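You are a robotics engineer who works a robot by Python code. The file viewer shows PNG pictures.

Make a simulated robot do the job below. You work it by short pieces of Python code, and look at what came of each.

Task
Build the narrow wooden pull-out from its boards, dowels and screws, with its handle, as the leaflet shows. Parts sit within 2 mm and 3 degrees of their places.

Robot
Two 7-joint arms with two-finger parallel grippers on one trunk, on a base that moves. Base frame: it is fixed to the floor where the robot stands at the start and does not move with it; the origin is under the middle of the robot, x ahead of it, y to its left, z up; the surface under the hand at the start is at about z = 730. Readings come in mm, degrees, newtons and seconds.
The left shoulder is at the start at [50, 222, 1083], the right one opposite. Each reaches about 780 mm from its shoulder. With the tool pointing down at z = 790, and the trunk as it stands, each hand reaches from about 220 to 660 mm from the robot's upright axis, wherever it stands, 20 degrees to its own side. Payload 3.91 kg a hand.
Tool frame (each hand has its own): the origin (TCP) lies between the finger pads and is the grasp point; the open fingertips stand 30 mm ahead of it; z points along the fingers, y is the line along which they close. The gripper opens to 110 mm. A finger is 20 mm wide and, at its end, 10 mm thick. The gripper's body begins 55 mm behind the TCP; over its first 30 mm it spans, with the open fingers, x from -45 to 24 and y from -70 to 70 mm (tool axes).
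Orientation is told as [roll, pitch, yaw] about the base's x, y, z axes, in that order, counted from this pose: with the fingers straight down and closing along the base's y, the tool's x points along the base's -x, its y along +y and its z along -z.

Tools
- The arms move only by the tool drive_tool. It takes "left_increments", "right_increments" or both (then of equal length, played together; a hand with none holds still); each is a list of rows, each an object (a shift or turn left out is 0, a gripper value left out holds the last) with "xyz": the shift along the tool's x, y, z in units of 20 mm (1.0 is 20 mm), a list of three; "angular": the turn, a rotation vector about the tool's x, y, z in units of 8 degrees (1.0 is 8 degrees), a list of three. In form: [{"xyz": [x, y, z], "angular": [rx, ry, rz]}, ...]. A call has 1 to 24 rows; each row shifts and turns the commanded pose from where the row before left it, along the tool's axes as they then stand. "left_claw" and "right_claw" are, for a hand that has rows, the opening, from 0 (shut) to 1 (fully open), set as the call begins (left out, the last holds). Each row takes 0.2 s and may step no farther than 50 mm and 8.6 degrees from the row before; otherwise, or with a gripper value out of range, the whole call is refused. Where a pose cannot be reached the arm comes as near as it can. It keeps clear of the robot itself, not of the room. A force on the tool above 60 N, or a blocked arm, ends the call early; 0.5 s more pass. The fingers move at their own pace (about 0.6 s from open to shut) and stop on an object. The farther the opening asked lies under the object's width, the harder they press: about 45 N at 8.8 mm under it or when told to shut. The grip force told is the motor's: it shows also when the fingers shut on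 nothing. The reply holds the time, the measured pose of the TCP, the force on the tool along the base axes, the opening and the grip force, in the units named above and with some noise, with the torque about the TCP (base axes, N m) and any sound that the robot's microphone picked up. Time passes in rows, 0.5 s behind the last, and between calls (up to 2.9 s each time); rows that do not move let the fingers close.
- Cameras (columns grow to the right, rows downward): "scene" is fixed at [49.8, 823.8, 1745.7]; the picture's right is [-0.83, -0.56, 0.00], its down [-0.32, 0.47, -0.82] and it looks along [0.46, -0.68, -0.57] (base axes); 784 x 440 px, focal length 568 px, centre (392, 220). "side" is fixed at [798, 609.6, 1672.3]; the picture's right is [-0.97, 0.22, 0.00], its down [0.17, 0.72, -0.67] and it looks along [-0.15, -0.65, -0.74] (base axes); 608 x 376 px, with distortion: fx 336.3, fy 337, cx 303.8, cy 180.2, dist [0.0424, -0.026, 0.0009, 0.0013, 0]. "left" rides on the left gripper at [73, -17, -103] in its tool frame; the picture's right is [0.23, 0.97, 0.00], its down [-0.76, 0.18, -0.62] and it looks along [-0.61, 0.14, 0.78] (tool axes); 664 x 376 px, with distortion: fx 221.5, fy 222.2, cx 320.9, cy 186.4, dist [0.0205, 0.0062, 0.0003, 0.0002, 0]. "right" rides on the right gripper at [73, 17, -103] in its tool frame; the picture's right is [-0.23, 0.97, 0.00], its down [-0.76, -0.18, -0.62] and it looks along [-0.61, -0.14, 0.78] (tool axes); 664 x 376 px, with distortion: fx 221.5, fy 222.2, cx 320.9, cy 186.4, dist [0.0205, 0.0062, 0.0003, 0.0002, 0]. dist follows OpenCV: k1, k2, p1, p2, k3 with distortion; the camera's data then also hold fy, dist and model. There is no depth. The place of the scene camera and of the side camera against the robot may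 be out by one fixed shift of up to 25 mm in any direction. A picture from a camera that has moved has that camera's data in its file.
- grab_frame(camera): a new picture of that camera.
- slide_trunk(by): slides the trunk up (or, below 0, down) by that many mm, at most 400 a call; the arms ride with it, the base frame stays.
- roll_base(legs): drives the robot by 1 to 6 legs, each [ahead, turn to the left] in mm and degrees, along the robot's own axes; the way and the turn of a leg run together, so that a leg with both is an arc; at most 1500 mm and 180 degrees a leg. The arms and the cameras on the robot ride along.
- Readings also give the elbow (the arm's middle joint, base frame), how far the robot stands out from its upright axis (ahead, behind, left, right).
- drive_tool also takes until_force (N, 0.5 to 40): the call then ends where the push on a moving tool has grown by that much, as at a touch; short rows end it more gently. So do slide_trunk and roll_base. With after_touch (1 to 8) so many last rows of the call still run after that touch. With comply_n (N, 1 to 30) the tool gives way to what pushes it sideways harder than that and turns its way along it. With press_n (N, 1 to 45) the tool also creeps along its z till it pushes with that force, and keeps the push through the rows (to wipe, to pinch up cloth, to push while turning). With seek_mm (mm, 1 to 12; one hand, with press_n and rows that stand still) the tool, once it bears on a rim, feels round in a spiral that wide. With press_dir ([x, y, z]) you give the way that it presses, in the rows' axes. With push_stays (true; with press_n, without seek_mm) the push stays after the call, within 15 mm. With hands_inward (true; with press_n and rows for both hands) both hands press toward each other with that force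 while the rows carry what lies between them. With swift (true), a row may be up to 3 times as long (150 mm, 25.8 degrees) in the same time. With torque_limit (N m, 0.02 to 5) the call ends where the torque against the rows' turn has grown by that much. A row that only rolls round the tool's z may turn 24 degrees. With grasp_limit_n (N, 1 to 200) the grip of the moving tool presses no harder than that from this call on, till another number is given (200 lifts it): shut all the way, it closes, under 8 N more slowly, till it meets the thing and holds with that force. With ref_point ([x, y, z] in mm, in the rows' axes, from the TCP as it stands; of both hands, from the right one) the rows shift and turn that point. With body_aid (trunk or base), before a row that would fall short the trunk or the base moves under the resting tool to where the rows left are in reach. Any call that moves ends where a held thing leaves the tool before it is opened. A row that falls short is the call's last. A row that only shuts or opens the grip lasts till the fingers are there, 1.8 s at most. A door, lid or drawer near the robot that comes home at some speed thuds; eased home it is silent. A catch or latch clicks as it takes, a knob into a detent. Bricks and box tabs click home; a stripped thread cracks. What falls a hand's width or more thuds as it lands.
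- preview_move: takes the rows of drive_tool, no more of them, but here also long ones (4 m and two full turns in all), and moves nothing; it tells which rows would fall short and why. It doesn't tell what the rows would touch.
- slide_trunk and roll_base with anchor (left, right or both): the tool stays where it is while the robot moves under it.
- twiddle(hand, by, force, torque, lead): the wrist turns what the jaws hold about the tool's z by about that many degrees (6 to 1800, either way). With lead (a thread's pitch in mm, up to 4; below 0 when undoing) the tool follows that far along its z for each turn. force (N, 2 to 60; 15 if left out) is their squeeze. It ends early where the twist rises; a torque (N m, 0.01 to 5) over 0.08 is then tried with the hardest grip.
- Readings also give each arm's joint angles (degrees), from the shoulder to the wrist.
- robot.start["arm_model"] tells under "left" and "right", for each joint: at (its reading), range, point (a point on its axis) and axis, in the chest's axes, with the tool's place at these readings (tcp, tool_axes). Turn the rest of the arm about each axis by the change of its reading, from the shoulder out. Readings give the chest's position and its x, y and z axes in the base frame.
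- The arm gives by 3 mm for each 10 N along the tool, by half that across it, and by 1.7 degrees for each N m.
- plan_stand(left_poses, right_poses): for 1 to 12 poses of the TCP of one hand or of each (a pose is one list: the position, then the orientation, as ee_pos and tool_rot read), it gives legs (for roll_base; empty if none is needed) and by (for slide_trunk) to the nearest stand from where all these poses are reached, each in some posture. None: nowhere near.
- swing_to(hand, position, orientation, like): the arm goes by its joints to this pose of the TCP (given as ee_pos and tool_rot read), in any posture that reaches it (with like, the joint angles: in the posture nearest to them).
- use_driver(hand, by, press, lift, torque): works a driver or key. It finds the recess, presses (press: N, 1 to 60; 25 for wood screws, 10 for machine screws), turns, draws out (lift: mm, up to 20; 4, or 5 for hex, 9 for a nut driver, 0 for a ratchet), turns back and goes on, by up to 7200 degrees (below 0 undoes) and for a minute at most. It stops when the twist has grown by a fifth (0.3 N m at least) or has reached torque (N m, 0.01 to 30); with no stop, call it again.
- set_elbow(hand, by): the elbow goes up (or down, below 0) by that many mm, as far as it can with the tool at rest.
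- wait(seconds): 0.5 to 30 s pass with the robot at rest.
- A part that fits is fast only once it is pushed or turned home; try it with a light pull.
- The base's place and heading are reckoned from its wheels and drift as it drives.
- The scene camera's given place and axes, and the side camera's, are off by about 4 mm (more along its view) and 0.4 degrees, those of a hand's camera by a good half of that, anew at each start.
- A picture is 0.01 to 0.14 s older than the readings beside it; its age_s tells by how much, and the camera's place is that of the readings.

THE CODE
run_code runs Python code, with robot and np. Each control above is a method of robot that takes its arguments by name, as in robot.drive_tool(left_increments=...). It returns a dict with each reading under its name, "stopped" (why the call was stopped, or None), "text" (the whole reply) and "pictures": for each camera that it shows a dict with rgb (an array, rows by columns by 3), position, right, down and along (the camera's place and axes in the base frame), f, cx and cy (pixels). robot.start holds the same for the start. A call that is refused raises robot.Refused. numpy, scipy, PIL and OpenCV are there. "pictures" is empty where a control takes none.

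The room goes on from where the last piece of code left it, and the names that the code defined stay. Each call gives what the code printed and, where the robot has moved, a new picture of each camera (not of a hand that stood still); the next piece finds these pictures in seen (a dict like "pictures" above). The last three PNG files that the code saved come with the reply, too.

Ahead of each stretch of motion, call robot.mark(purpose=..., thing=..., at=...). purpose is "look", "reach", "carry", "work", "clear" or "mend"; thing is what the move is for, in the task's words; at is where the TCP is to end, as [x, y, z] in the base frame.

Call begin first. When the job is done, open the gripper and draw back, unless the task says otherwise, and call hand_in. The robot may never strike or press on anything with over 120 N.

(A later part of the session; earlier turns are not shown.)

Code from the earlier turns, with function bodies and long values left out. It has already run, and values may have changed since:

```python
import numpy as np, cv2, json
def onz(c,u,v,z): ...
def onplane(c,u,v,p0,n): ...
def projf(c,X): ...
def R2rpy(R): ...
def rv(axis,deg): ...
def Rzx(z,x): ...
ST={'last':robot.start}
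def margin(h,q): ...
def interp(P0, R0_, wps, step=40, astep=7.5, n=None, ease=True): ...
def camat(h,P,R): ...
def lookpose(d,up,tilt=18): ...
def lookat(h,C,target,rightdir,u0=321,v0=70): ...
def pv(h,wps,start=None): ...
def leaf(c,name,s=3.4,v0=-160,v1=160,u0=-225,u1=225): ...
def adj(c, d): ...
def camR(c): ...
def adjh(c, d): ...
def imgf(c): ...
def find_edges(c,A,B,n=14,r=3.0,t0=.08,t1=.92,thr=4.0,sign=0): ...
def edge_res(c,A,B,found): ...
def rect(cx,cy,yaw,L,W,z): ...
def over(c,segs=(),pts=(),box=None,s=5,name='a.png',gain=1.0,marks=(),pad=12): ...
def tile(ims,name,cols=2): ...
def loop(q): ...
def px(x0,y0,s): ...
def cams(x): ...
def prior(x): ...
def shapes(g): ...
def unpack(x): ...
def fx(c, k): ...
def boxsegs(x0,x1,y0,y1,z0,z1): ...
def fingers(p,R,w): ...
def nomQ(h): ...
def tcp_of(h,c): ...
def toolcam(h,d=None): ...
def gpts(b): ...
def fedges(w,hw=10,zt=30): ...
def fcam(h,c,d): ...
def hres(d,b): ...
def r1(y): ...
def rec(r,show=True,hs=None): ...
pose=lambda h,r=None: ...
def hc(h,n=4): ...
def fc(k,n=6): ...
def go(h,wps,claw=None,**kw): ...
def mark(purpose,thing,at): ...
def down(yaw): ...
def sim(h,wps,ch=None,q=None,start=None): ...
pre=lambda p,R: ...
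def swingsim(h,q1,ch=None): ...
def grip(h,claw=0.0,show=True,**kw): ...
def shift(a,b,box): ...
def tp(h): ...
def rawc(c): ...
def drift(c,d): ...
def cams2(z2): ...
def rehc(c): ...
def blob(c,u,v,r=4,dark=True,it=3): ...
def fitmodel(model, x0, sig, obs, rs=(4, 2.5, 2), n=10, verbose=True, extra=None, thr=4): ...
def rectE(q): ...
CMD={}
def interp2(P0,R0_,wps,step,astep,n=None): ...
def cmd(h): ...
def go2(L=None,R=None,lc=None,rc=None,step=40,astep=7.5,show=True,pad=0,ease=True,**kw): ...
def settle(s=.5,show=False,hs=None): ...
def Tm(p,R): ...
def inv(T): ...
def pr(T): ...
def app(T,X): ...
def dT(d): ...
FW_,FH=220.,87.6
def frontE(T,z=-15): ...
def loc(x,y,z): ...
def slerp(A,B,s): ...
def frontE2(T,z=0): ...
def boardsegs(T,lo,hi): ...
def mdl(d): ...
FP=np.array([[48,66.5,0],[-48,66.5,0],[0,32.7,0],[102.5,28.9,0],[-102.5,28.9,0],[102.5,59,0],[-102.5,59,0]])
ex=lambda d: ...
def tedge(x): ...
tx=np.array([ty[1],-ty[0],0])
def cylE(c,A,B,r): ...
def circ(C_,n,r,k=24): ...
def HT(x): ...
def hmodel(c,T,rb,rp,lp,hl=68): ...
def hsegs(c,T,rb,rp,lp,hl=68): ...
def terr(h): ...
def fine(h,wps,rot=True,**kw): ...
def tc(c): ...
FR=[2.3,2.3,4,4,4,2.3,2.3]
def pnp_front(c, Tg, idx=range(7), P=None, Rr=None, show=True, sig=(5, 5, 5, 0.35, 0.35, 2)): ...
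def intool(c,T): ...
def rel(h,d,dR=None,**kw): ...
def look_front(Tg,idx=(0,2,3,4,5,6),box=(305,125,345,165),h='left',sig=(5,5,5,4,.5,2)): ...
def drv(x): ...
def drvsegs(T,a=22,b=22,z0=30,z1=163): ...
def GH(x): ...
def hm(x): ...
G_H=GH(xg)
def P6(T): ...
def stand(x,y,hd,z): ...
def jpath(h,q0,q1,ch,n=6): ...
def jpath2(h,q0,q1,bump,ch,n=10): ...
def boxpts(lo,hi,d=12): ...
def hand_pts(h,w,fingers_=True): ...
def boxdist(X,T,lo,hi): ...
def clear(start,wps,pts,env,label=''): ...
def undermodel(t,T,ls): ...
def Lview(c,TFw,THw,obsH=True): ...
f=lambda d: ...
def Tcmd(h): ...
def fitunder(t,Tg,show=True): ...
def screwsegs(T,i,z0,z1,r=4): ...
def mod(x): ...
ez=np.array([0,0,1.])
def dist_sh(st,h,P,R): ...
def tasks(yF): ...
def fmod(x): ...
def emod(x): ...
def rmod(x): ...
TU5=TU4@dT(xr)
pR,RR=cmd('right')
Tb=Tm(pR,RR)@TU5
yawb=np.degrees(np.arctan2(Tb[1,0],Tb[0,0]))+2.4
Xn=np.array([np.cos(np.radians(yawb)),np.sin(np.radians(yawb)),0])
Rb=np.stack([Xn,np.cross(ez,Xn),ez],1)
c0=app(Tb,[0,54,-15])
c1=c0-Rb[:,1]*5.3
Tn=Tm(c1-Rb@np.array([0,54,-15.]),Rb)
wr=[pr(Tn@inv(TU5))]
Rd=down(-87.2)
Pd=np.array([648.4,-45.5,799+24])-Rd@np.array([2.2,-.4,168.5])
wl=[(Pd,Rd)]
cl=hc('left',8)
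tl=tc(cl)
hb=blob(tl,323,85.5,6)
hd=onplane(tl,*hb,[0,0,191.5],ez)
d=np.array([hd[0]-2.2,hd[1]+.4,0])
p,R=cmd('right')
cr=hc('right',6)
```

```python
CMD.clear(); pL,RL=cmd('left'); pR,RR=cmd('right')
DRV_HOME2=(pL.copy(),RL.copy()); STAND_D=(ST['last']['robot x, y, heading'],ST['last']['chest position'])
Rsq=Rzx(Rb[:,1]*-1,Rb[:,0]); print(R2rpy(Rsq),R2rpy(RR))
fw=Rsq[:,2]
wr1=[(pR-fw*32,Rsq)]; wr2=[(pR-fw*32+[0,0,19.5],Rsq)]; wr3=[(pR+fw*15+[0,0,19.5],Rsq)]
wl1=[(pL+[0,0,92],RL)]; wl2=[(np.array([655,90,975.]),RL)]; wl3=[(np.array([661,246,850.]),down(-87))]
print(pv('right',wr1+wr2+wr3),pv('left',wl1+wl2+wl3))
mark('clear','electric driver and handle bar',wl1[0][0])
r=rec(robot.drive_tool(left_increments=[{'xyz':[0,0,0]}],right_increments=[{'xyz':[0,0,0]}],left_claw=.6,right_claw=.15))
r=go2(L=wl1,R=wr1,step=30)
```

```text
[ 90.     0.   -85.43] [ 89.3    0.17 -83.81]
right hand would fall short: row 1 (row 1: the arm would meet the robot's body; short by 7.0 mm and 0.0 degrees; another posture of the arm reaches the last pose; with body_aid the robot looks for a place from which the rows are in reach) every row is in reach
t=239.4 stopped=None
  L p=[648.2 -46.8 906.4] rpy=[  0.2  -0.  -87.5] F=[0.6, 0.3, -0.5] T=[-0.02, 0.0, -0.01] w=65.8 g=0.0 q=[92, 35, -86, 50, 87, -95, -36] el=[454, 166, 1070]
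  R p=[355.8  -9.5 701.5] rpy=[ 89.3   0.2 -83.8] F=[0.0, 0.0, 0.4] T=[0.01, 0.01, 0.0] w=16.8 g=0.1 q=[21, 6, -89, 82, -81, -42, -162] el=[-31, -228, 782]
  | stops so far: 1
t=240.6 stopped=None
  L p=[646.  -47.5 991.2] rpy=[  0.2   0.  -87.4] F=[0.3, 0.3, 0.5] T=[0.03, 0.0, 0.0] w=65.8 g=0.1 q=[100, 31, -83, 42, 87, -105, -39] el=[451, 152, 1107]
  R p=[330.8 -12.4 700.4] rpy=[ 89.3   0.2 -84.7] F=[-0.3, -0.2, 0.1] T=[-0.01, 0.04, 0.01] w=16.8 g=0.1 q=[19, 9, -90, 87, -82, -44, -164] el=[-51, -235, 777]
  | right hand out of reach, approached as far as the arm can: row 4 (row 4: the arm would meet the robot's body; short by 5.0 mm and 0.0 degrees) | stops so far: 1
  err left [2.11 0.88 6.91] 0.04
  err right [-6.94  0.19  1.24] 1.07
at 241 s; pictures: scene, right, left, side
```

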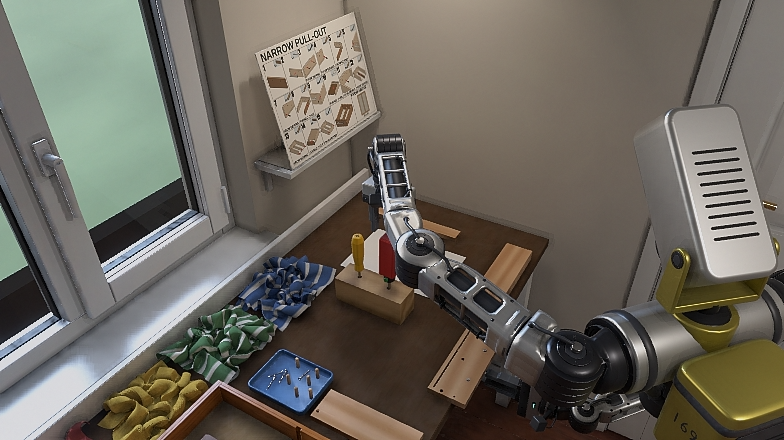

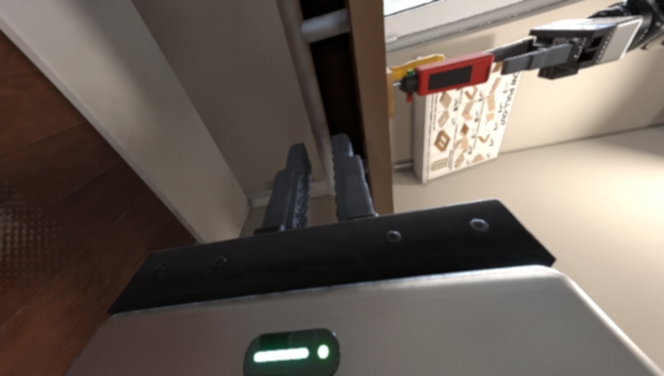

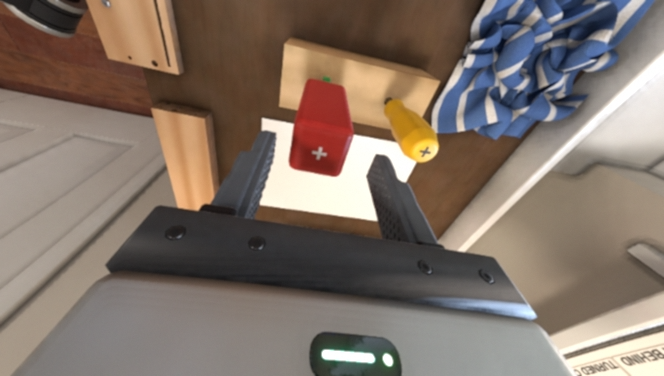

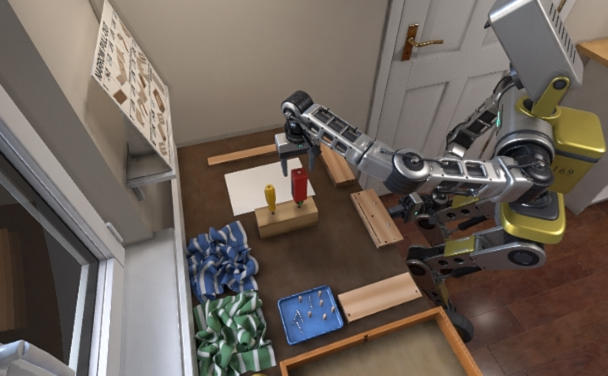

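```python
def ok(h,wps,start=None):
    t=pv(h,wps,start)
    if t!='every row is in reach': print('PV',h,t); return False
    return True
CMD.clear(); pL,RL=cmd('left'); p1,R1=cmd('right')
Ry=rv(ez,16)@Rsq; bar=pR+RR@G_H[:3,3] if False else pR+fw*25
print(G_H.round(2))
tipw=lambda w:bar+fw*(66.3-w)   # fingertip centre at board coordinate w
wr1=[(tipw(95)-Ry[:,2]*30,Ry)]; wr2=[(tipw(95)-Ry[:,2]*30+[0,0,19.5],Ry)]; wr3=[(tipw(47)-Ry[:,2]*30+[0,0,19.5],Ry)]
print(wr1[0][0],ok('right',wr1+wr2+wr3))
wl2=[(pL+[3,45,5],RL),(np.array([657,150,950.]),RL)]; wl3=[(np.array([661,246,850.]),down(-87))]
print(ok('left',wl2+wl3))
```

```text
[[ 1.   -0.   -0.   15.25]
 [ 0.    0.03  1.   -0.25]
 [-0.   -1.    0.03 25.44]
 [ 0.    0.    0.    1.  ]]
[323.97 -20.48 701.63] True
True
at 241 s; pictures: scene, side
```

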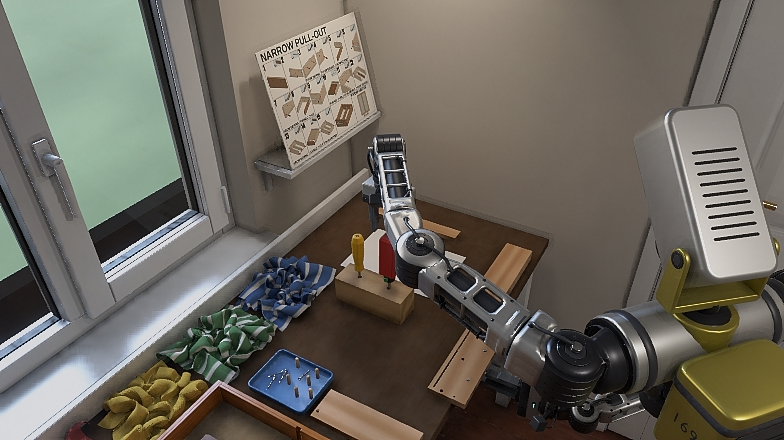

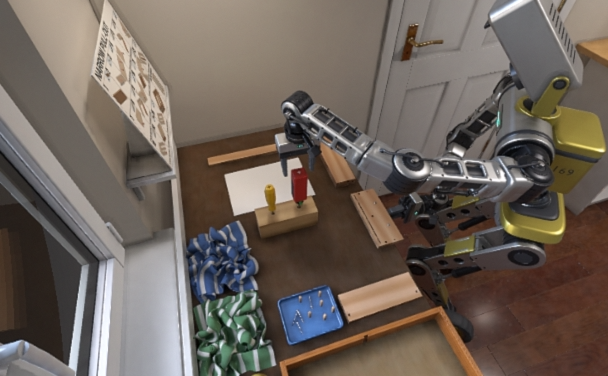

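```python
sh=Rb[:,0]*20
wr3=[(tipw(47)+sh-Ry[:,2]*30+[0,0,19.5],Ry)]
assert ok('right',wr1+wr2+wr3)
mark('reach','front with handle (right hand); dowel in the tray (left hand)',wl3[0][0])
r=go2(L=wl2[:1],R=wr1,step=30)
r=go2(L=wl2[1:],R=wr2,rc=.62,lc=.3,step=40)
cr=hc('right',6); tr=tc(cr); Tbw=Tm(pR,RR)@TU5; Tg=intool(cr,Tbw)
over(tr,segs=boardsegs(Tg,(-110,0,-15),(110,FH,0))+[app(Tg,[[-67,66.3,-45],[67,66.3,-45]])],box=(220,0,440,240),s=4,name='a.png',gain=2.0)
```

```text
t=241.7 stopped=None
  L p=[652.4  -1.2 997.7] rpy=[  0.3  -0.  -87.4] F=[-0.7, -0.1, -0.2] T=[-0.01, -0.01, 0.0] w=65.8 g=0.0 q=[100, 39, -82, 51, 86, -106, -39] el=[454, 194, 1105]
  R p=[322.9 -19.4 701.7] rpy=[ 90.3  -0.1 -69.8] F=[-0.4, 0.4, -0.7] T=[0.02, -0.01, -0.01] w=16.8 g=0.1 q=[28, 16, -95, 89, -90, -34, -148] el=[-38, -285, 800]
  | stops so far: 1
  err left [-3.4  -1.25 -1.47] 0.1
  err right [ 1.08 -1.12 -0.08] 0.47
t=243.2 stopped=None
  L p=[660.8 150.9 949.3] rpy=[  0.3  -0.1 -87.5] F=[0.1, -0.1, -0.2] T=[-0.02, -0.02, 0.0] w=32.9 g=0.1 q=[97, 64, -84, 67, 88, -102, -47] el=[432, 316, 1077]
  R p=[323.3 -19.4 721.6] rpy=[ 90.4   0.  -69.8] F=[0.2, -0.1, -0.4] T=[-0.01, -0.02, 0.01] w=68.6 g=0.0 q=[28, 17, -93, 94, -85, -32, -155] el=[-45, -287, 802]
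  | stops so far: 1
  err left [-3.76 -0.92  0.74] 0.16
  err right [ 0.69 -1.11 -0.48] 0.56
at 243 s; pictures: scene, right, left, side, a.png
```

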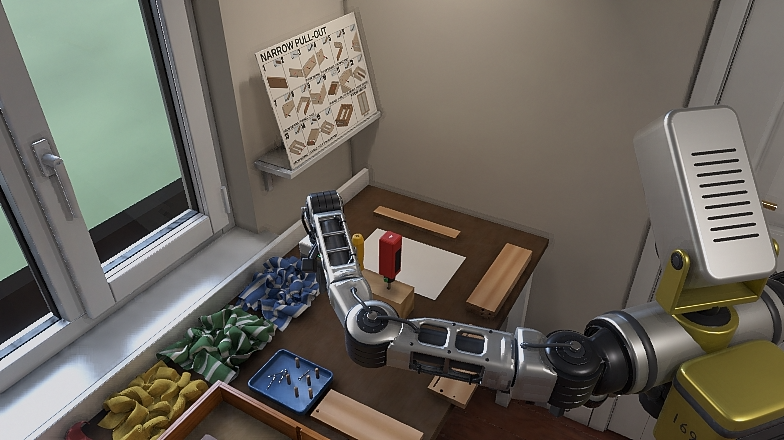

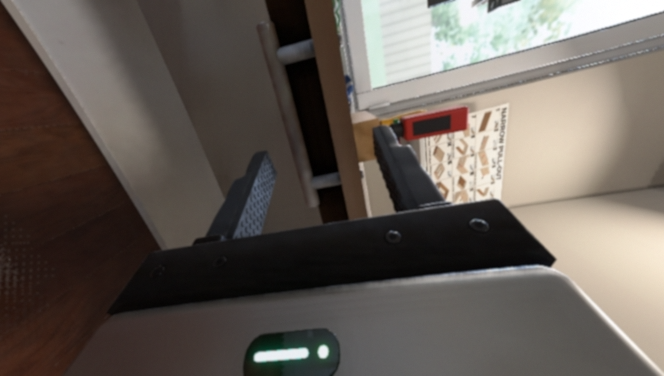

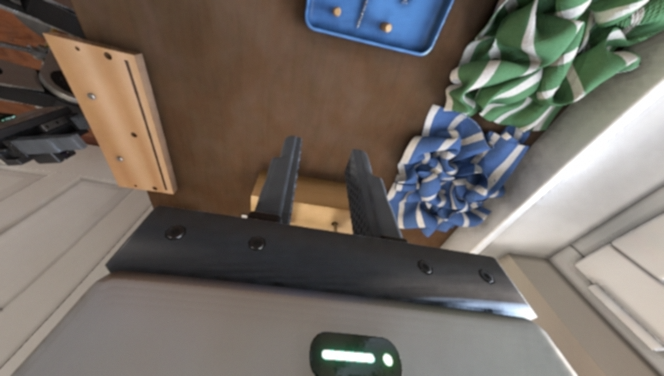

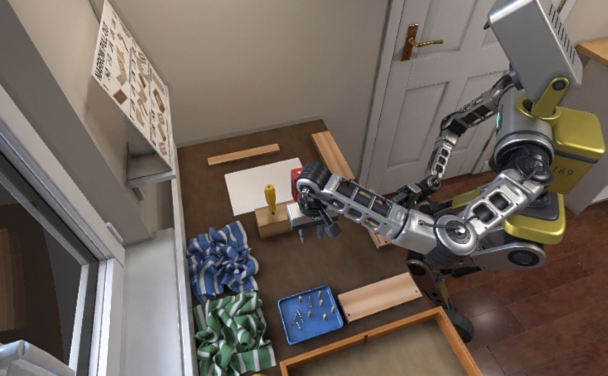

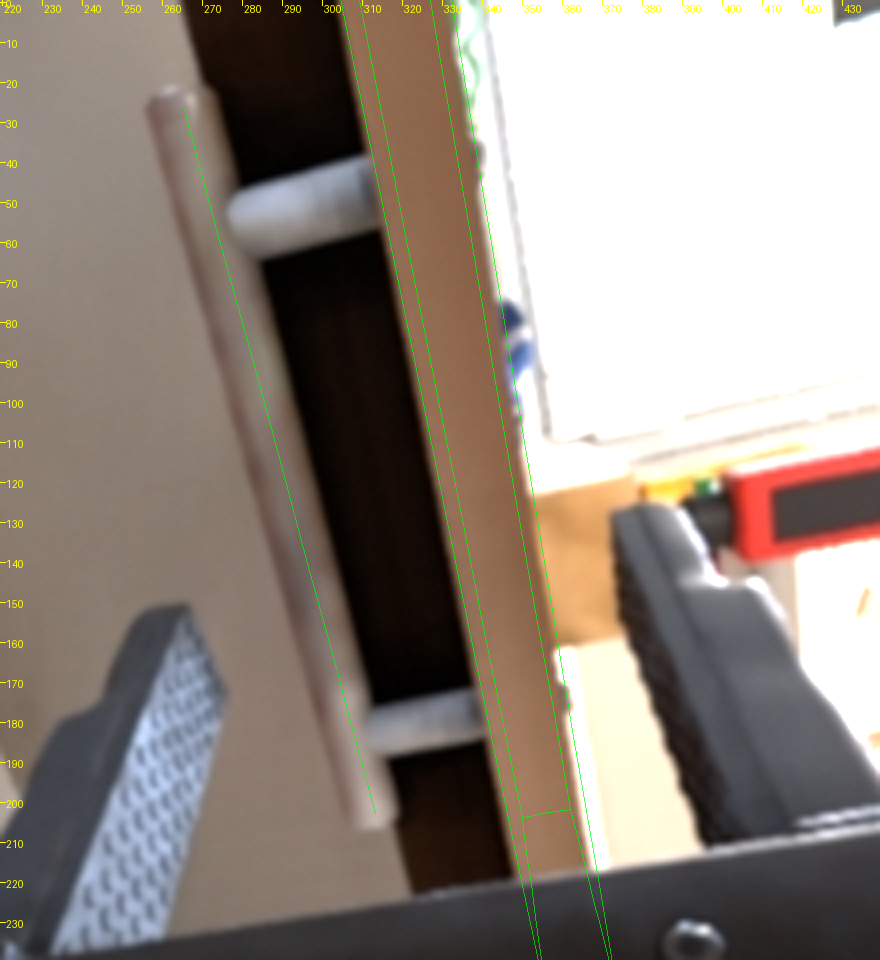

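```python
def rmodel(t,T):
    E={'e0':tuple(app(T,[[70,FH,0],[-70,FH,0]])),'e1':tuple(app(T,[[70,FH,-15],[-70,FH,-15]]))}
    E['b0'],E['b1']=cylE(t,app(T,[62,66.3,-45]),app(T,[-40,66.3,-45]),6)
    for k,u in(('p',48),('q',-48)): E[k+'0'],E[k+'1']=cylE(t,app(T,[u,66.3,-37]),app(T,[u,66.3,-20]),5)
    return E
xr=fitmodel(lambda x:rmodel(tr,Tg@dT(x)),np.zeros(6),(3,3,3,.7,1,2),[(tr,k,(.05,.95)) for k in('e0','e1','b0','b1','p0','p1','q0','q1')],rs=(4,3,2),thr=2)
Tt=Tg@dT(xr); print(Tt.round(2)); print('mid of pack in tool',app(Tt,[[5,66.3,-25.5]]))
cl=hc('left',8)
Tg=Tm(np.array([446,8,744.]),Rb)
T2,hb=pnp_front(cl,Tg,idx=(2,3,4,5,6),sig=(6,6,2,.5,.5,2)); T2,hb=pnp_front(cl,T2,idx=(2,3,4,5,6),sig=(6,6,2,.5,.5,2)); print(P6(T2))
over(cl,segs=boardsegs(T2,(-110,0,-15),(110,FH,0)),pts=app(T2,FP),box=(30,20,200,210),s=5,name='a.png')
for k,a in {'dw1':(337.5,11.5),'dw6':(389,28)}.items(): print(k,onz(cl,*blob(cl,*a,6,dark=False),763))
over(cl,box=(300,0,440,60),s=8,name='b.png')
```

```text
fit [ 0.9   2.65  1.11 -1.19 -0.36  0.63] [('e0', 9, -0.15, 0.29), ('e1', 10, 0.18, 0.1), ('b0', 10, -0.01, 0.13), ('b1', 9, -0.07, 0.04), ('p0', 10, 0.39, 0.07), ('p1', 10, -0.29, 0.05), ('q0', 10, 0.46, 0.05), ('q1', 10, -0.62, 0.1)]
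[[  0.97   0.26   0.   -10.33]
 [  0.    -0.01   1.    24.66]
 [  0.26  -0.97  -0.01 126.17]
 [  0.     0.     0.     1.  ]]
mid of pack in tool [[11.51 -1.67 63.71]]
pnp [ 2.84  0.61 -0.1  -0.1  -0.05 -1.16] res px [[-0.1, 0.3], [-0.0, -0.2], [0.1, -0.6], [0.0, 0.0], [-0.0, 0.1]]
pnp [ 0.02 -0.08  0.16 -0.07 -0.03 -0.03] res px [[-0.1, 0.3], [-0.0, -0.2], [0.1, -0.6], [0.0, 0.0], [-0.0, 0.1]]
[445.2384019781501, 10.809302080347443, 744.0560541963657, -179.82236722524266, 0.08165730694494584, -86.61514641460258]
dw1 [656.05 225.02 763.  ]
dw6 [711.32 226.12 763.  ]
at 243 s; pictures: a.png, b.png
```

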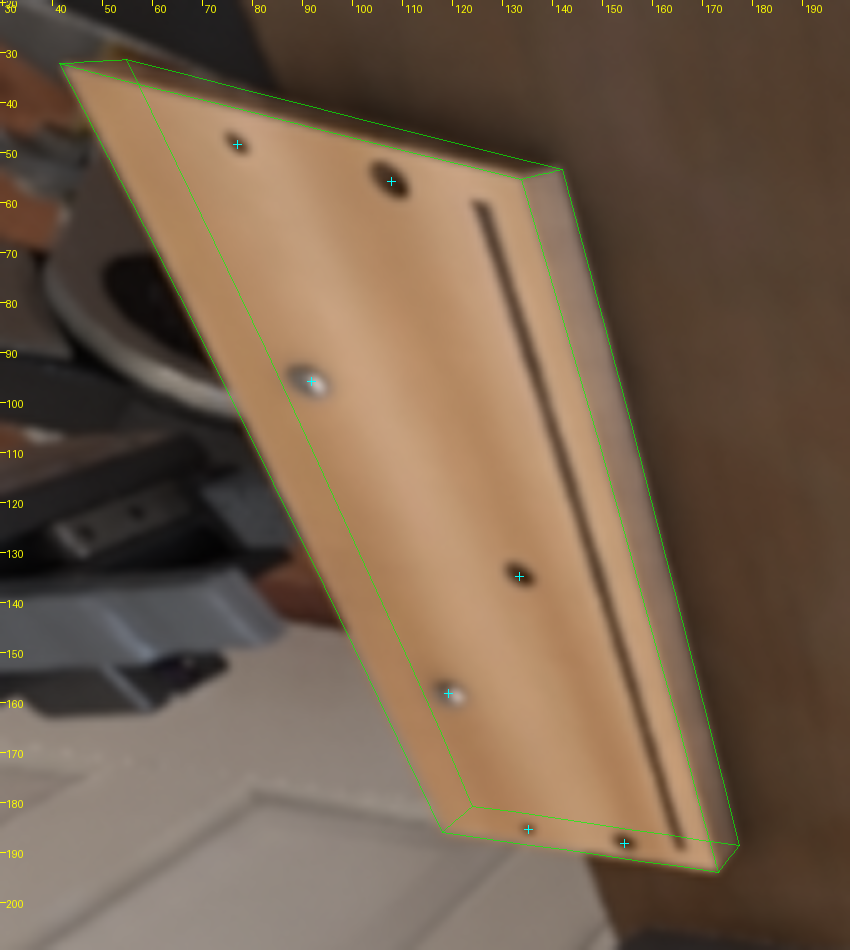

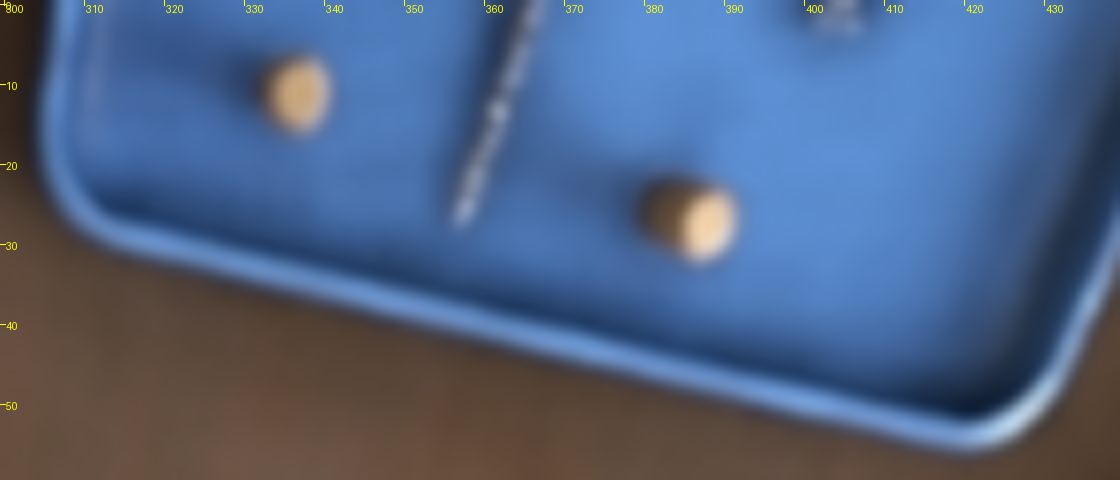

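```python
TF_L=T2.copy()
CMD.pop('left',None)
wr3=[(wr3[0][0]+[0,0,-1.2],Ry)]; wl3=[(np.array([659,250.4,822.]),down(-87))]
assert ok('right',wr3) and ok('left',wl3)
r=go2(L=wl3,R=wr3,lc=.2,step=30)
cl=hc('left',8); tl=tc(cl)
over(tl,box=(270,60,390,180),s=8,name='a.png',pts=app(inv(Tm(*cl['tcp'])),[[659,250.4,763]]))
```

```text
t=245.1 stopped=None
  L p=[658.  250.6 823.5] rpy=[  0.2  -0.1 -87. ] F=[0.0, -0.9, 0.1] T=[0.01, -0.01, -0.01] w=21.8 g=0.0 q=[82, 77, -89, 70, 90, -83, -57] el=[397, 376, 1045]
  R p=[370.8   3.7 720.6] rpy=[ 90.4  -0.  -69.8] F=[-0.3, 0.4, -0.3] T=[0.01, 0.0, -0.01] w=68.6 g=0.1 q=[30, 8, -92, 84, -84, -30, -152] el=[-5, -257, 802]
  | stops so far: 1
  err left [ 1.03 -0.19 -1.52] 0.17
  err right [-0.57 -0.45 -0.72] 0.53
at 245 s; pictures: scene, right, left, side, a.png
```

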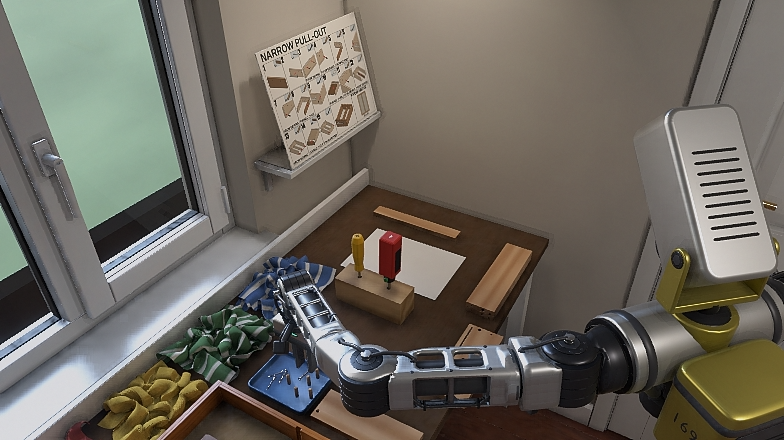

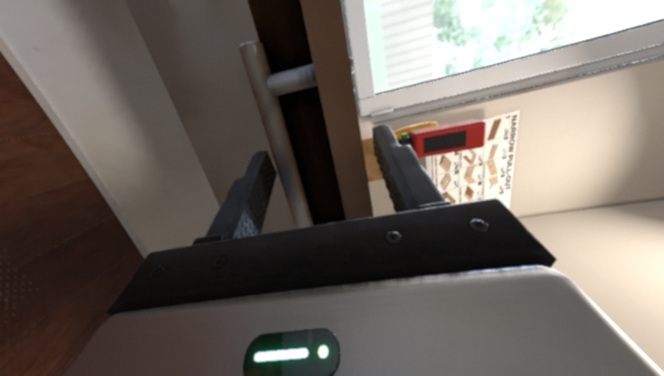

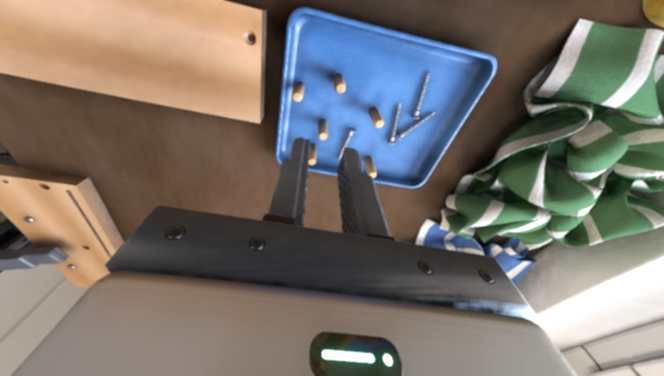

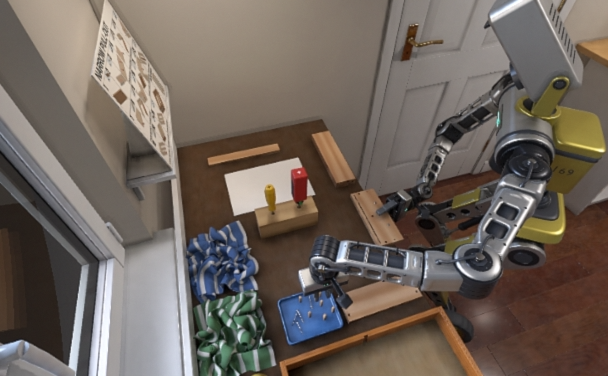

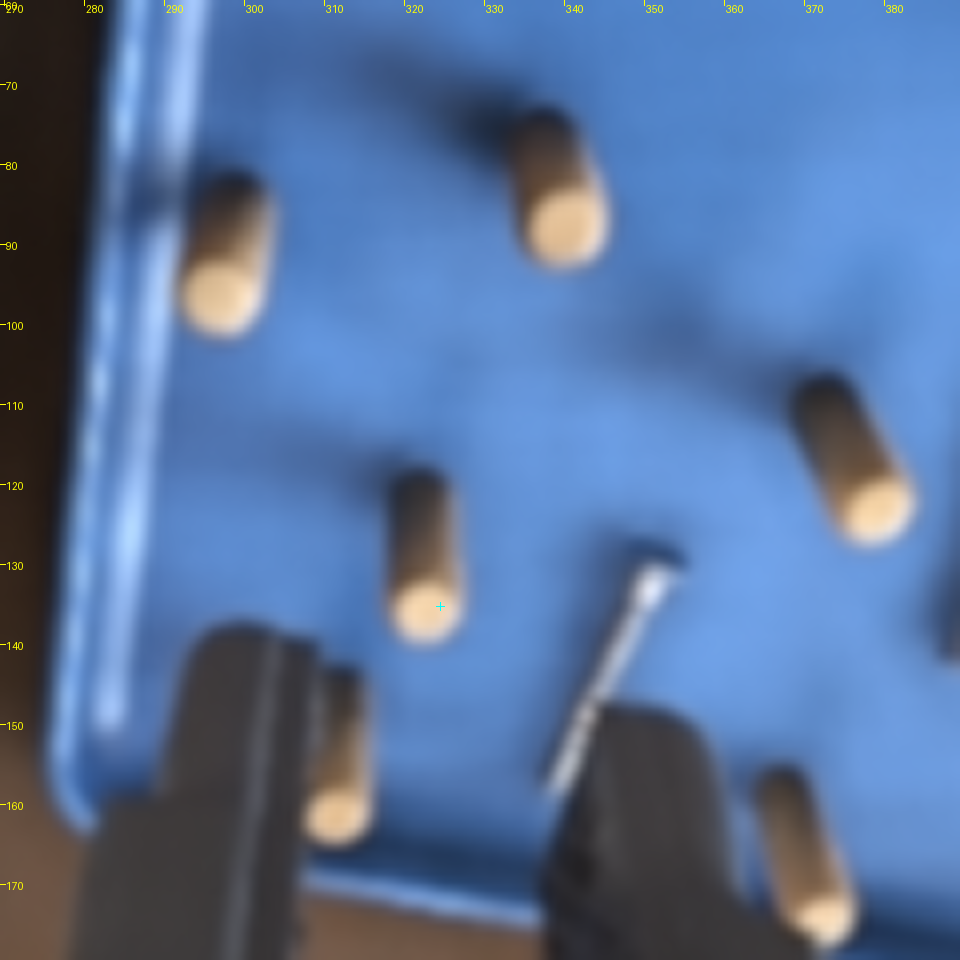

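```python
def dtop(t,u,v,r=6):
    im=imgf(t); yy,xx=np.mgrid[0:im.shape[0],0:im.shape[1]]
    for it in range(3):
        m=np.hypot(xx-u,yy-v)<=r; ch=im[...,0]; top=np.percentile(ch[m],90); w=np.clip((ch-0.72*top)/(0.15*top),0,1)*m
        u,v=(w*xx).sum()/w.sum(),(w*yy).sum()/w.sum()
    return np.array([u,v])
pT=cl['tcp'][0]; zt=pT[2]-762.8
uv=dtop(tl,322.6,136); d=onplane(tl,*uv,[0,0,zt],ez); print(uv,d)
DW={}
for k,a in {'dw2':(322.6,136),'dw3':(297,96.5),'dw4':(340,88),'dw5':(379,123),'dw1':(311.5,161.5),'dw6':(372.5,174)}.items(): DW[k]=onz(cl,*dtop(tl,*a),762.8); print(k,DW[k].round(1))
for k,a in {'ws1h':(352,129.5),'ws1t':(339,158.5)}.items(): print(k,onz(cl,*a,736).round(1))
LT1=cl
p,R=cmd('left'); tgt=p+R@np.array([d[0],d[1],zt-18])
mark('reach','dowel',tgt)
r=go('left',[(p+R@np.array([d[0],d[1],18]),R),(tgt,R)],step=16)
r=rec(robot.drive_tool(left_increments=[{'xyz':[0,0,0]}],right_increments=[{'xyz':[0,0,0]}],left_claw=0,right_claw=0))
settle(.5,True); print(ST['last']['left_mean force'],ST['last']['right_mean force'])
```

```text
[323.06 135.92] [-1.06 -0.16 60.72]
dw2 [658.  249.5 762.8]
dw3 [632.7 273.4 762.8]
dw4 [659.9 287.1 762.8]
dw5 [696.4 270.9 762.8]
dw1 [655.5 224.4 762.8]
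dw6 [711.1 226.1 762.8]
ws1h [685.2 250.1 736. ]
ws1t [683.8 218.1 736. ]
t=246.4 stopped=None
  L p=[657.7 248.7 780.7] rpy=[  0.2   0.  -87. ] F=[0.7, -0.7, -0.1] T=[0.01, -0.04, 0.0] w=21.8 g=0.0 q=[76, 75, -90, 67, 92, -76, -58] el=[403, 367, 1036]
  | stops so far: 1
  err left [ 1.18  0.61 -1.47] 0.16
t=251.6 stopped=None
  L p=[657.6 248.7 780.7] rpy=[  0.2   0.  -87. ] F=[-0.3, -0.4, 0.3] T=[-0.04, -0.01, -0.02] w=6.0 g=45.1 q=[76, 75, -90, 67, 92, -76, -58] el=[403, 367, 1036]
  R p=[370.5   3.6 720.4] rpy=[ 90.4  -0.1 -69.8] F=[-0.1, -0.9, 1.4] T=[-0.01, 0.02, 0.02] w=50.4 g=45.4 q=[30, 8, -92, 83, -85, -30, -152] el=[-5, -257, 802]
  | stops so far: 1
t=252.3 stopped=None
  L p=[657.6 248.7 780.7] rpy=[  0.2   0.  -87. ] F=[0.2, -0.4, 0.6] T=[-0.01, -0.01, 0.03] w=6.0 g=45.1 q=[76, 75, -90, 67, 92, -76, -58] el=[403, 367, 1036]
  R p=[370.5   3.6 720.4] rpy=[ 90.4  -0.1 -69.8] F=[-0.5, 1.2, -0.2] T=[-0.02, 0.05, -0.05] w=50.4 g=44.9 q=[30, 8, -92, 83, -85, -30, -152] el=[-5, -257, 802]
  | stops so far: 1
[0.1, -0.08, -0.37] [0.1, 0.24, 0.02]
at 253 s; pictures: scene, right, left, side
```

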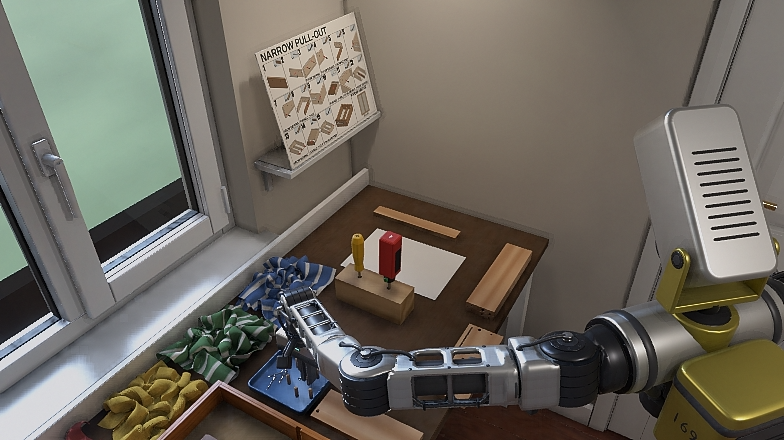

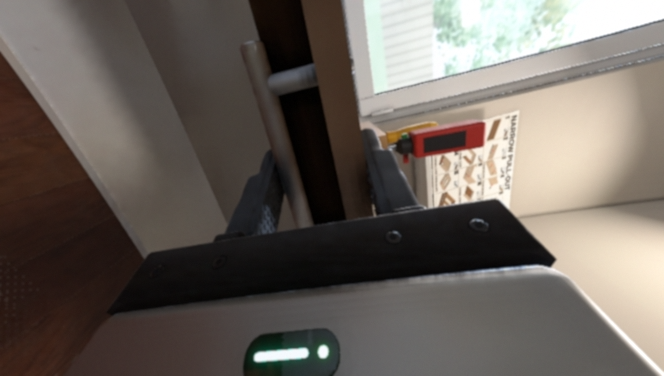

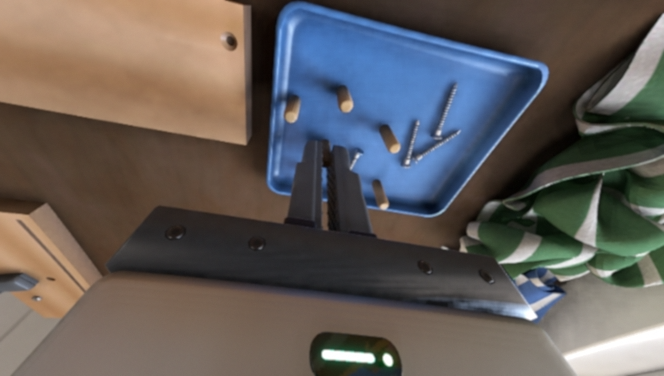

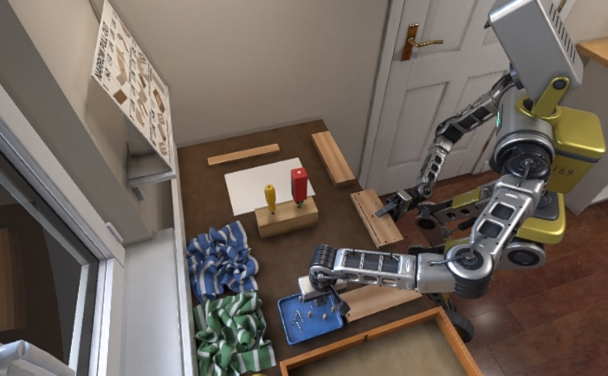

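```python
H=app(TF_L,FP[3]); print(H)
p,R=cmd('left'); Rn=down(-87)
w=[(p+[0,0,45],R),(p+[-60,-30,62],R),(H+[0,0,48+32],Rn)]
assert ok('left',w)
mark('carry','dowel into the front',H+[0,0,38])
r=go('left',w,step=32)
cl=hc('left',8); tl=tc(cl)
Tg=intool(cl,TF_L); over(tl,segs=boardsegs(Tg,(-110,0,-15),(110,FH,0)),pts=app(Tg,FP),box=(230,70,400,230),s=6,name='a.png')
```

```text
[410.19 111.42 744.11]
t=257.5 stopped=None
  L p=[409.2 112.5 824.6] rpy=[  0.3   0.  -86.9] F=[0.2, 0.2, -0.2] T=[0.0, 0.02, 0.01] w=6.0 g=45.1 q=[79, 83, -89, 134, 81, -84, 2] el=[380, 396, 1048]
  | stops so far: 1
  err left [ 1.03 -1.1  -0.51] 0.28
at 258 s; pictures: scene, left, side, a.png
```

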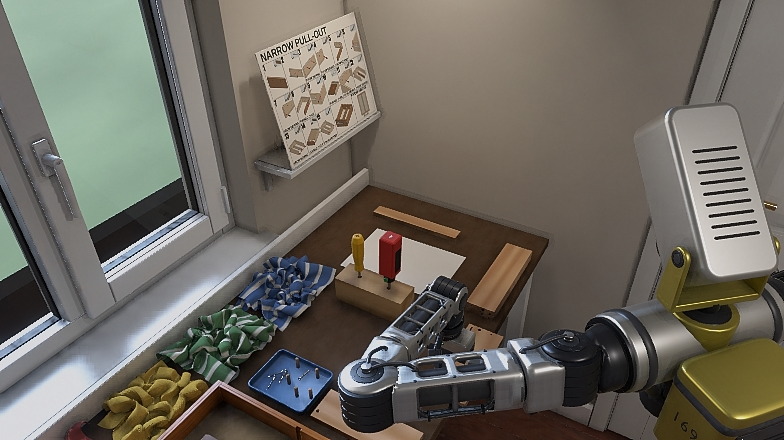

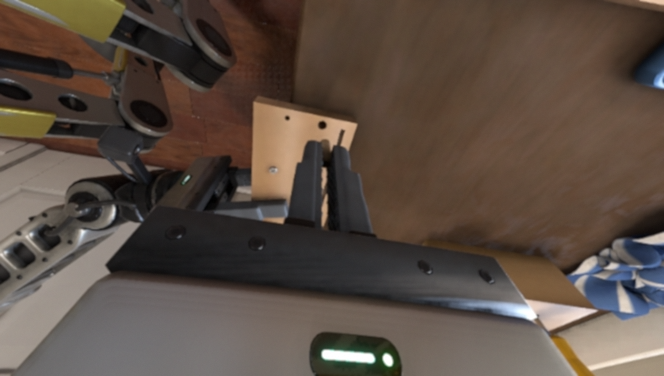

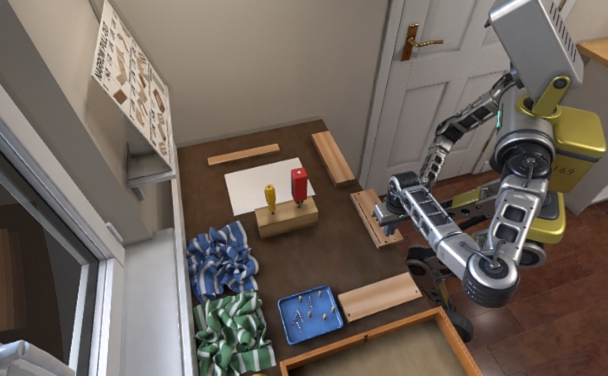

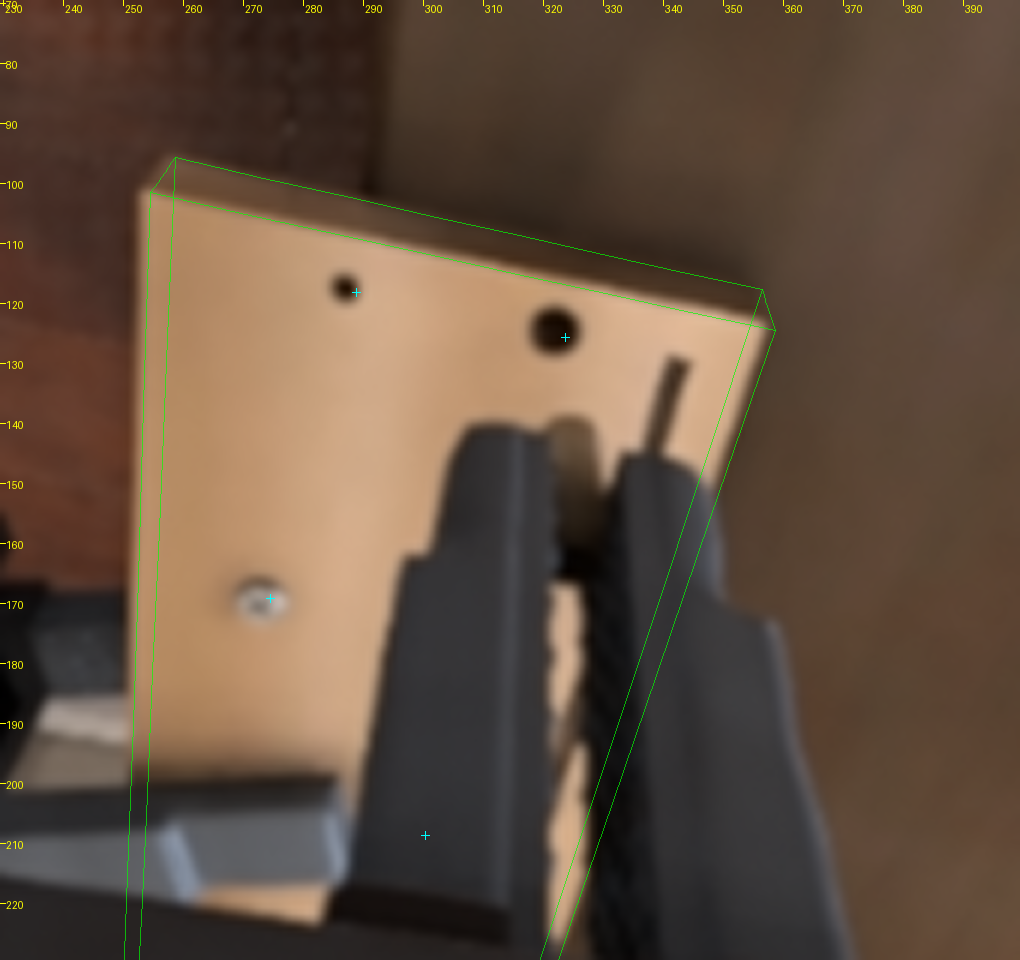

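```python
def fit_end(t,Tg,sgn=1,holes=None,sig=(4,4,3,.5,.5,2),edges=('top','bot','end'),uin=50,ubot=90):
    holes=holes if holes is not None else ((3,5) if sgn>0 else (4,6))
    def m(x):
        T=Tg@dT(x); return {'top':tuple(app(T,[[108*sgn,FH,0],[uin*sgn,FH,0]])),'bot':tuple(app(T,[[108*sgn,0,0],[ubot*sgn,0,0]])),'end':tuple(app(T,[[110*sgn,3,0],[110*sgn,FH-3,0]]))}
    hb=np.array([blob(t,*projf(t,app(Tg,FP[i]))[0],7 if FR[i]>3 else 5) for i in holes]) if len(holes) else None
    x=fitmodel(m,np.zeros(6),sig,[(t,k,(.03,.97)) for k in edges],rs=(4,3,2),extra=(lambda x:((projf(t,app(Tg@dT(x),FP[list(holes)]))-hb)/.15).ravel()) if len(holes) else None)
    return Tg@dT(x)
Tt=fit_end(tl,Tg); print(app(Tt,FP[[3,5]]).round(2),Tt[:3,:3].round(3))
over(tl,segs=[circ([0,0,48],ez,4),circ([0,0,18],ez,4),circ(app(Tt,FP[3]),Tt[:3,2],4)]+[list(e) for e in cylE(tl,[0,0,18],[0,0,48],4)],box=(305,115,345,175),s=14,name='a.png',gain=1.5)
```

```text
fit [ 1.01  0.27  0.2  -0.2   0.07  0.68] [('top', 10, -0.08, 0.15), ('bot', 10, -0.04, 0.05), ('end', 10, 0.15, 0.07)]
[[ -0.52  -0.98  80.72]
 [ -1.06 -31.03  80.79]] [[ 1.   -0.02  0.  ]
 [-0.02 -1.   -0.  ]
 [ 0.    0.   -1.  ]]
at 258 s; pictures: a.png
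```

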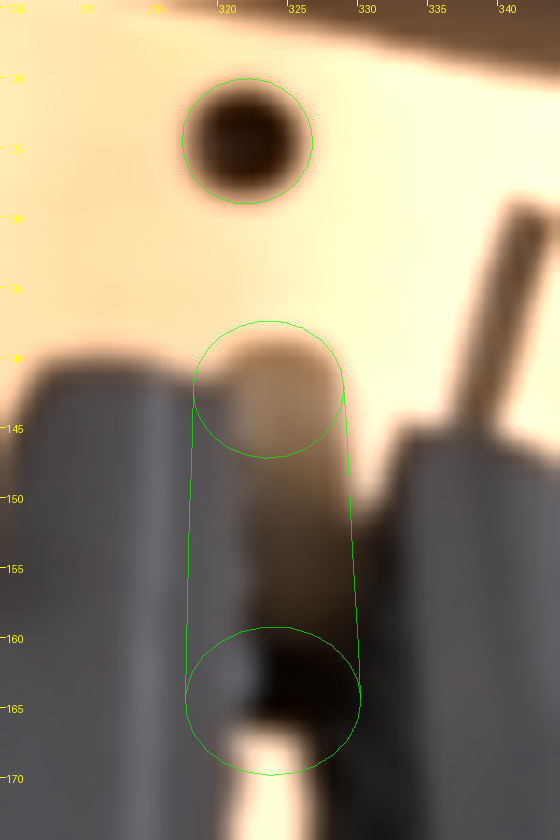

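```python
hT=app(Tt,FP[3]); p,R=cmd('left'); d=np.array([hT[0]-.3,hT[1],hT[2]-48-2.0])
r=go('left',[(p+R@np.array([d[0],d[1],14]),R),(p+R@d,R)],step=12)
z0=tp('left')[0][2]
mark('work','dowel pressed into the front',p+R@(d+[0,0,12]))
r=rec(robot.drive_tool(left_increments=[{'xyz':[0,0,0]}]*3,press_n=30,seek_mm=3)); CMD.pop('left',None)
print(z0-tp('left')[0][2])
cl=hc('left',6); tl=tc(cl); over(tl,box=(260,110,400,230),s=7,name='a.png',gain=1.3)
```

```text
t=261.6 stopped=None
  L p=[407.3 111.8 793.3] rpy=[  0.2   0.1 -86.9] F=[-0.1, 0.4, 0.2] T=[-0.01, 0.01, -0.01] w=6.0 g=45.2 q=[74, 81, -92, 132, 76, -79, 2] el=[383, 397, 1043]
  | stops so far: 1
  err left [ 1.92 -1.3   0.08] 0.23
t=279.0 stopped=None
  L p=[407.4 111.2 782.7] rpy=[ -0.5  -0.2 -86.6] F=[-5.6, -3.8, 7.4] T=[-0.08, 0.09, -0.06] w=6.0 g=45.4 q=[70, 81, -89, 131, 75, -78, 2] el=[385, 392, 1038]
  R p=[369.8   5.6 720. ] rpy=[ 90.3   0.  -69.7] F=[2.1, 2.3, -0.6] T=[-0.01, 0.2, 0.04] w=50.4 g=44.9 q=[30, 7, -92, 83, -85, -30, -152] el=[-5, -256, 802]
  | the left tool went since the first touch: [0.2, 1.0, -3.5] | stops so far: 1
10.612934517568647
at 280 s; pictures: scene, left, side, a.png
```

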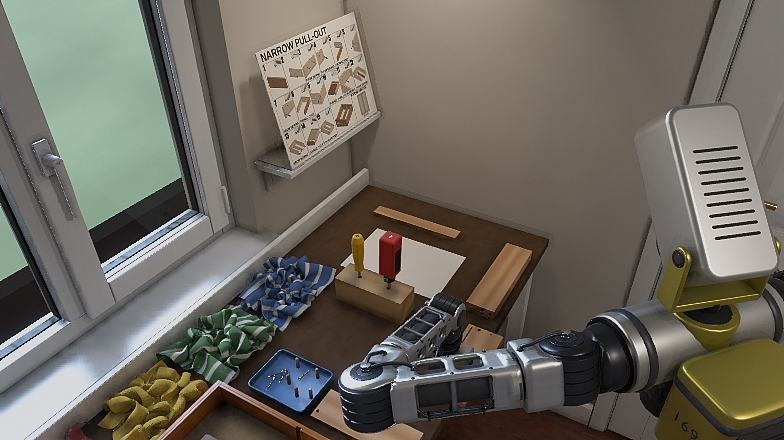

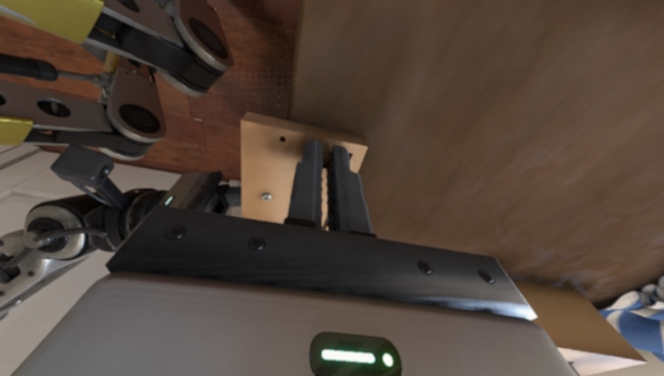

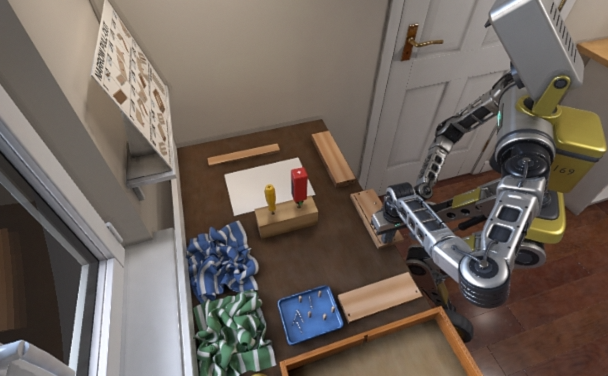

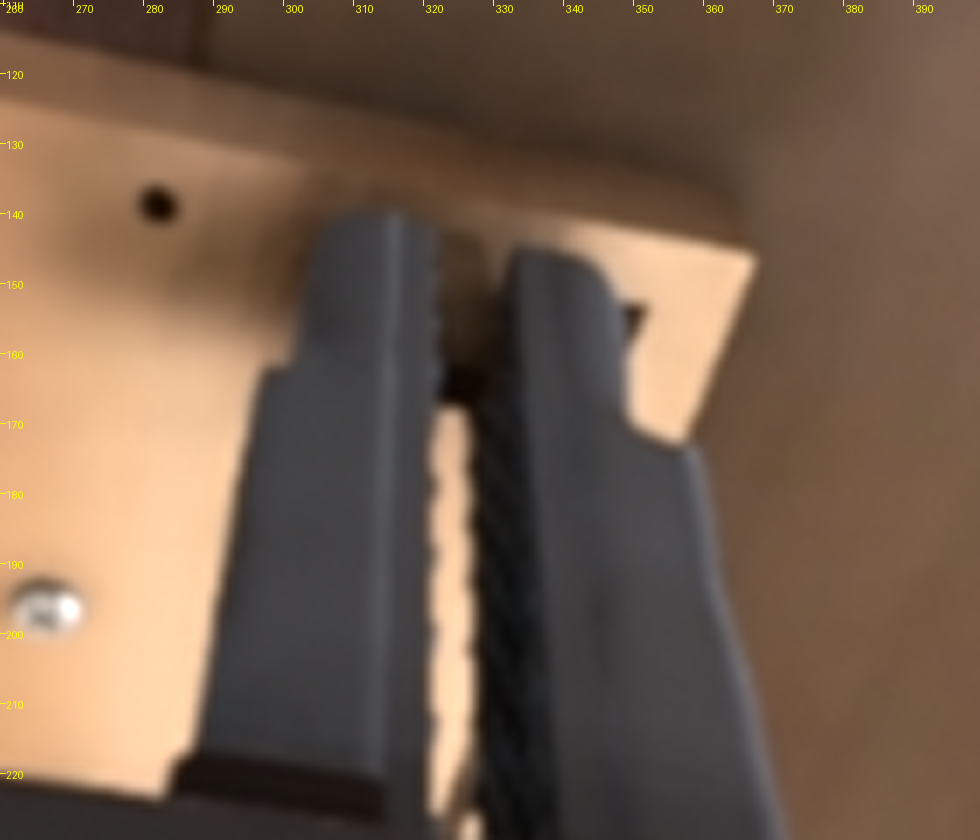

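```python
Tg=Tt.copy(); Tg[:3,3]+=[.3-hT[0],-hT[1],38.7-hT[2]]
Ta=fit_end(tl,Tg,holes=(5,),ubot=92); print('hole in tool',app(Ta,FP[3]).round(2))
r=rec(robot.drive_tool(left_increments=[{'xyz':[0,0,0]}]*8,press_n=35)); CMD.pop('left',None)
cl=hc('left',6); tl=tc(cl); Ta2=fit_end(tl,Ta,holes=(5,),ubot=92); print('hole in tool',app(Ta2,FP[3]).round(2))
over(tl,box=(260,110,400,230),s=7,name='a.png',gain=1.3)
```

```text
fit [ 0.69  0.01  0.32 -0.55  0.02 -0.29] [('top', 10, -0.1, 0.16), ('bot', 10, -0.05, 0.05), ('end', 8, 0.05, 0.1)]
hole in tool [ 1.15  0.51 38.68]
t=283.6 stopped=None
  L p=[406.4 111.4 775.2] rpy=[ -0.1   0.  -87.8] F=[-6.4, 2.9, 33.1] T=[0.14, 0.23, -0.03] w=6.0 g=44.7 q=[69, 80, -90, 130, 74, -76, 1] el=[385, 389, 1037]
  R p=[370.8   4.5 721. ] rpy=[ 90.1   0.1 -69.9] F=[2.4, 2.8, -0.8] T=[-0.07, 0.3, -0.05] w=50.4 g=44.6 q=[29, 7, -92, 83, -84, -30, -152] el=[-5, -256, 802]
  | stops so far: 1
fit [ 0.16 -1.52  6.67  0.11 -0.02  0.9 ] [('top', 10, -0.03, 0.17), ('bot', 10, -0.03, 0.05), ('end', 10, 0.07, 0.32)]
hole in tool [ 0.84  0.34 31.92]
at 284 s; pictures: scene, left, side, a.png
```

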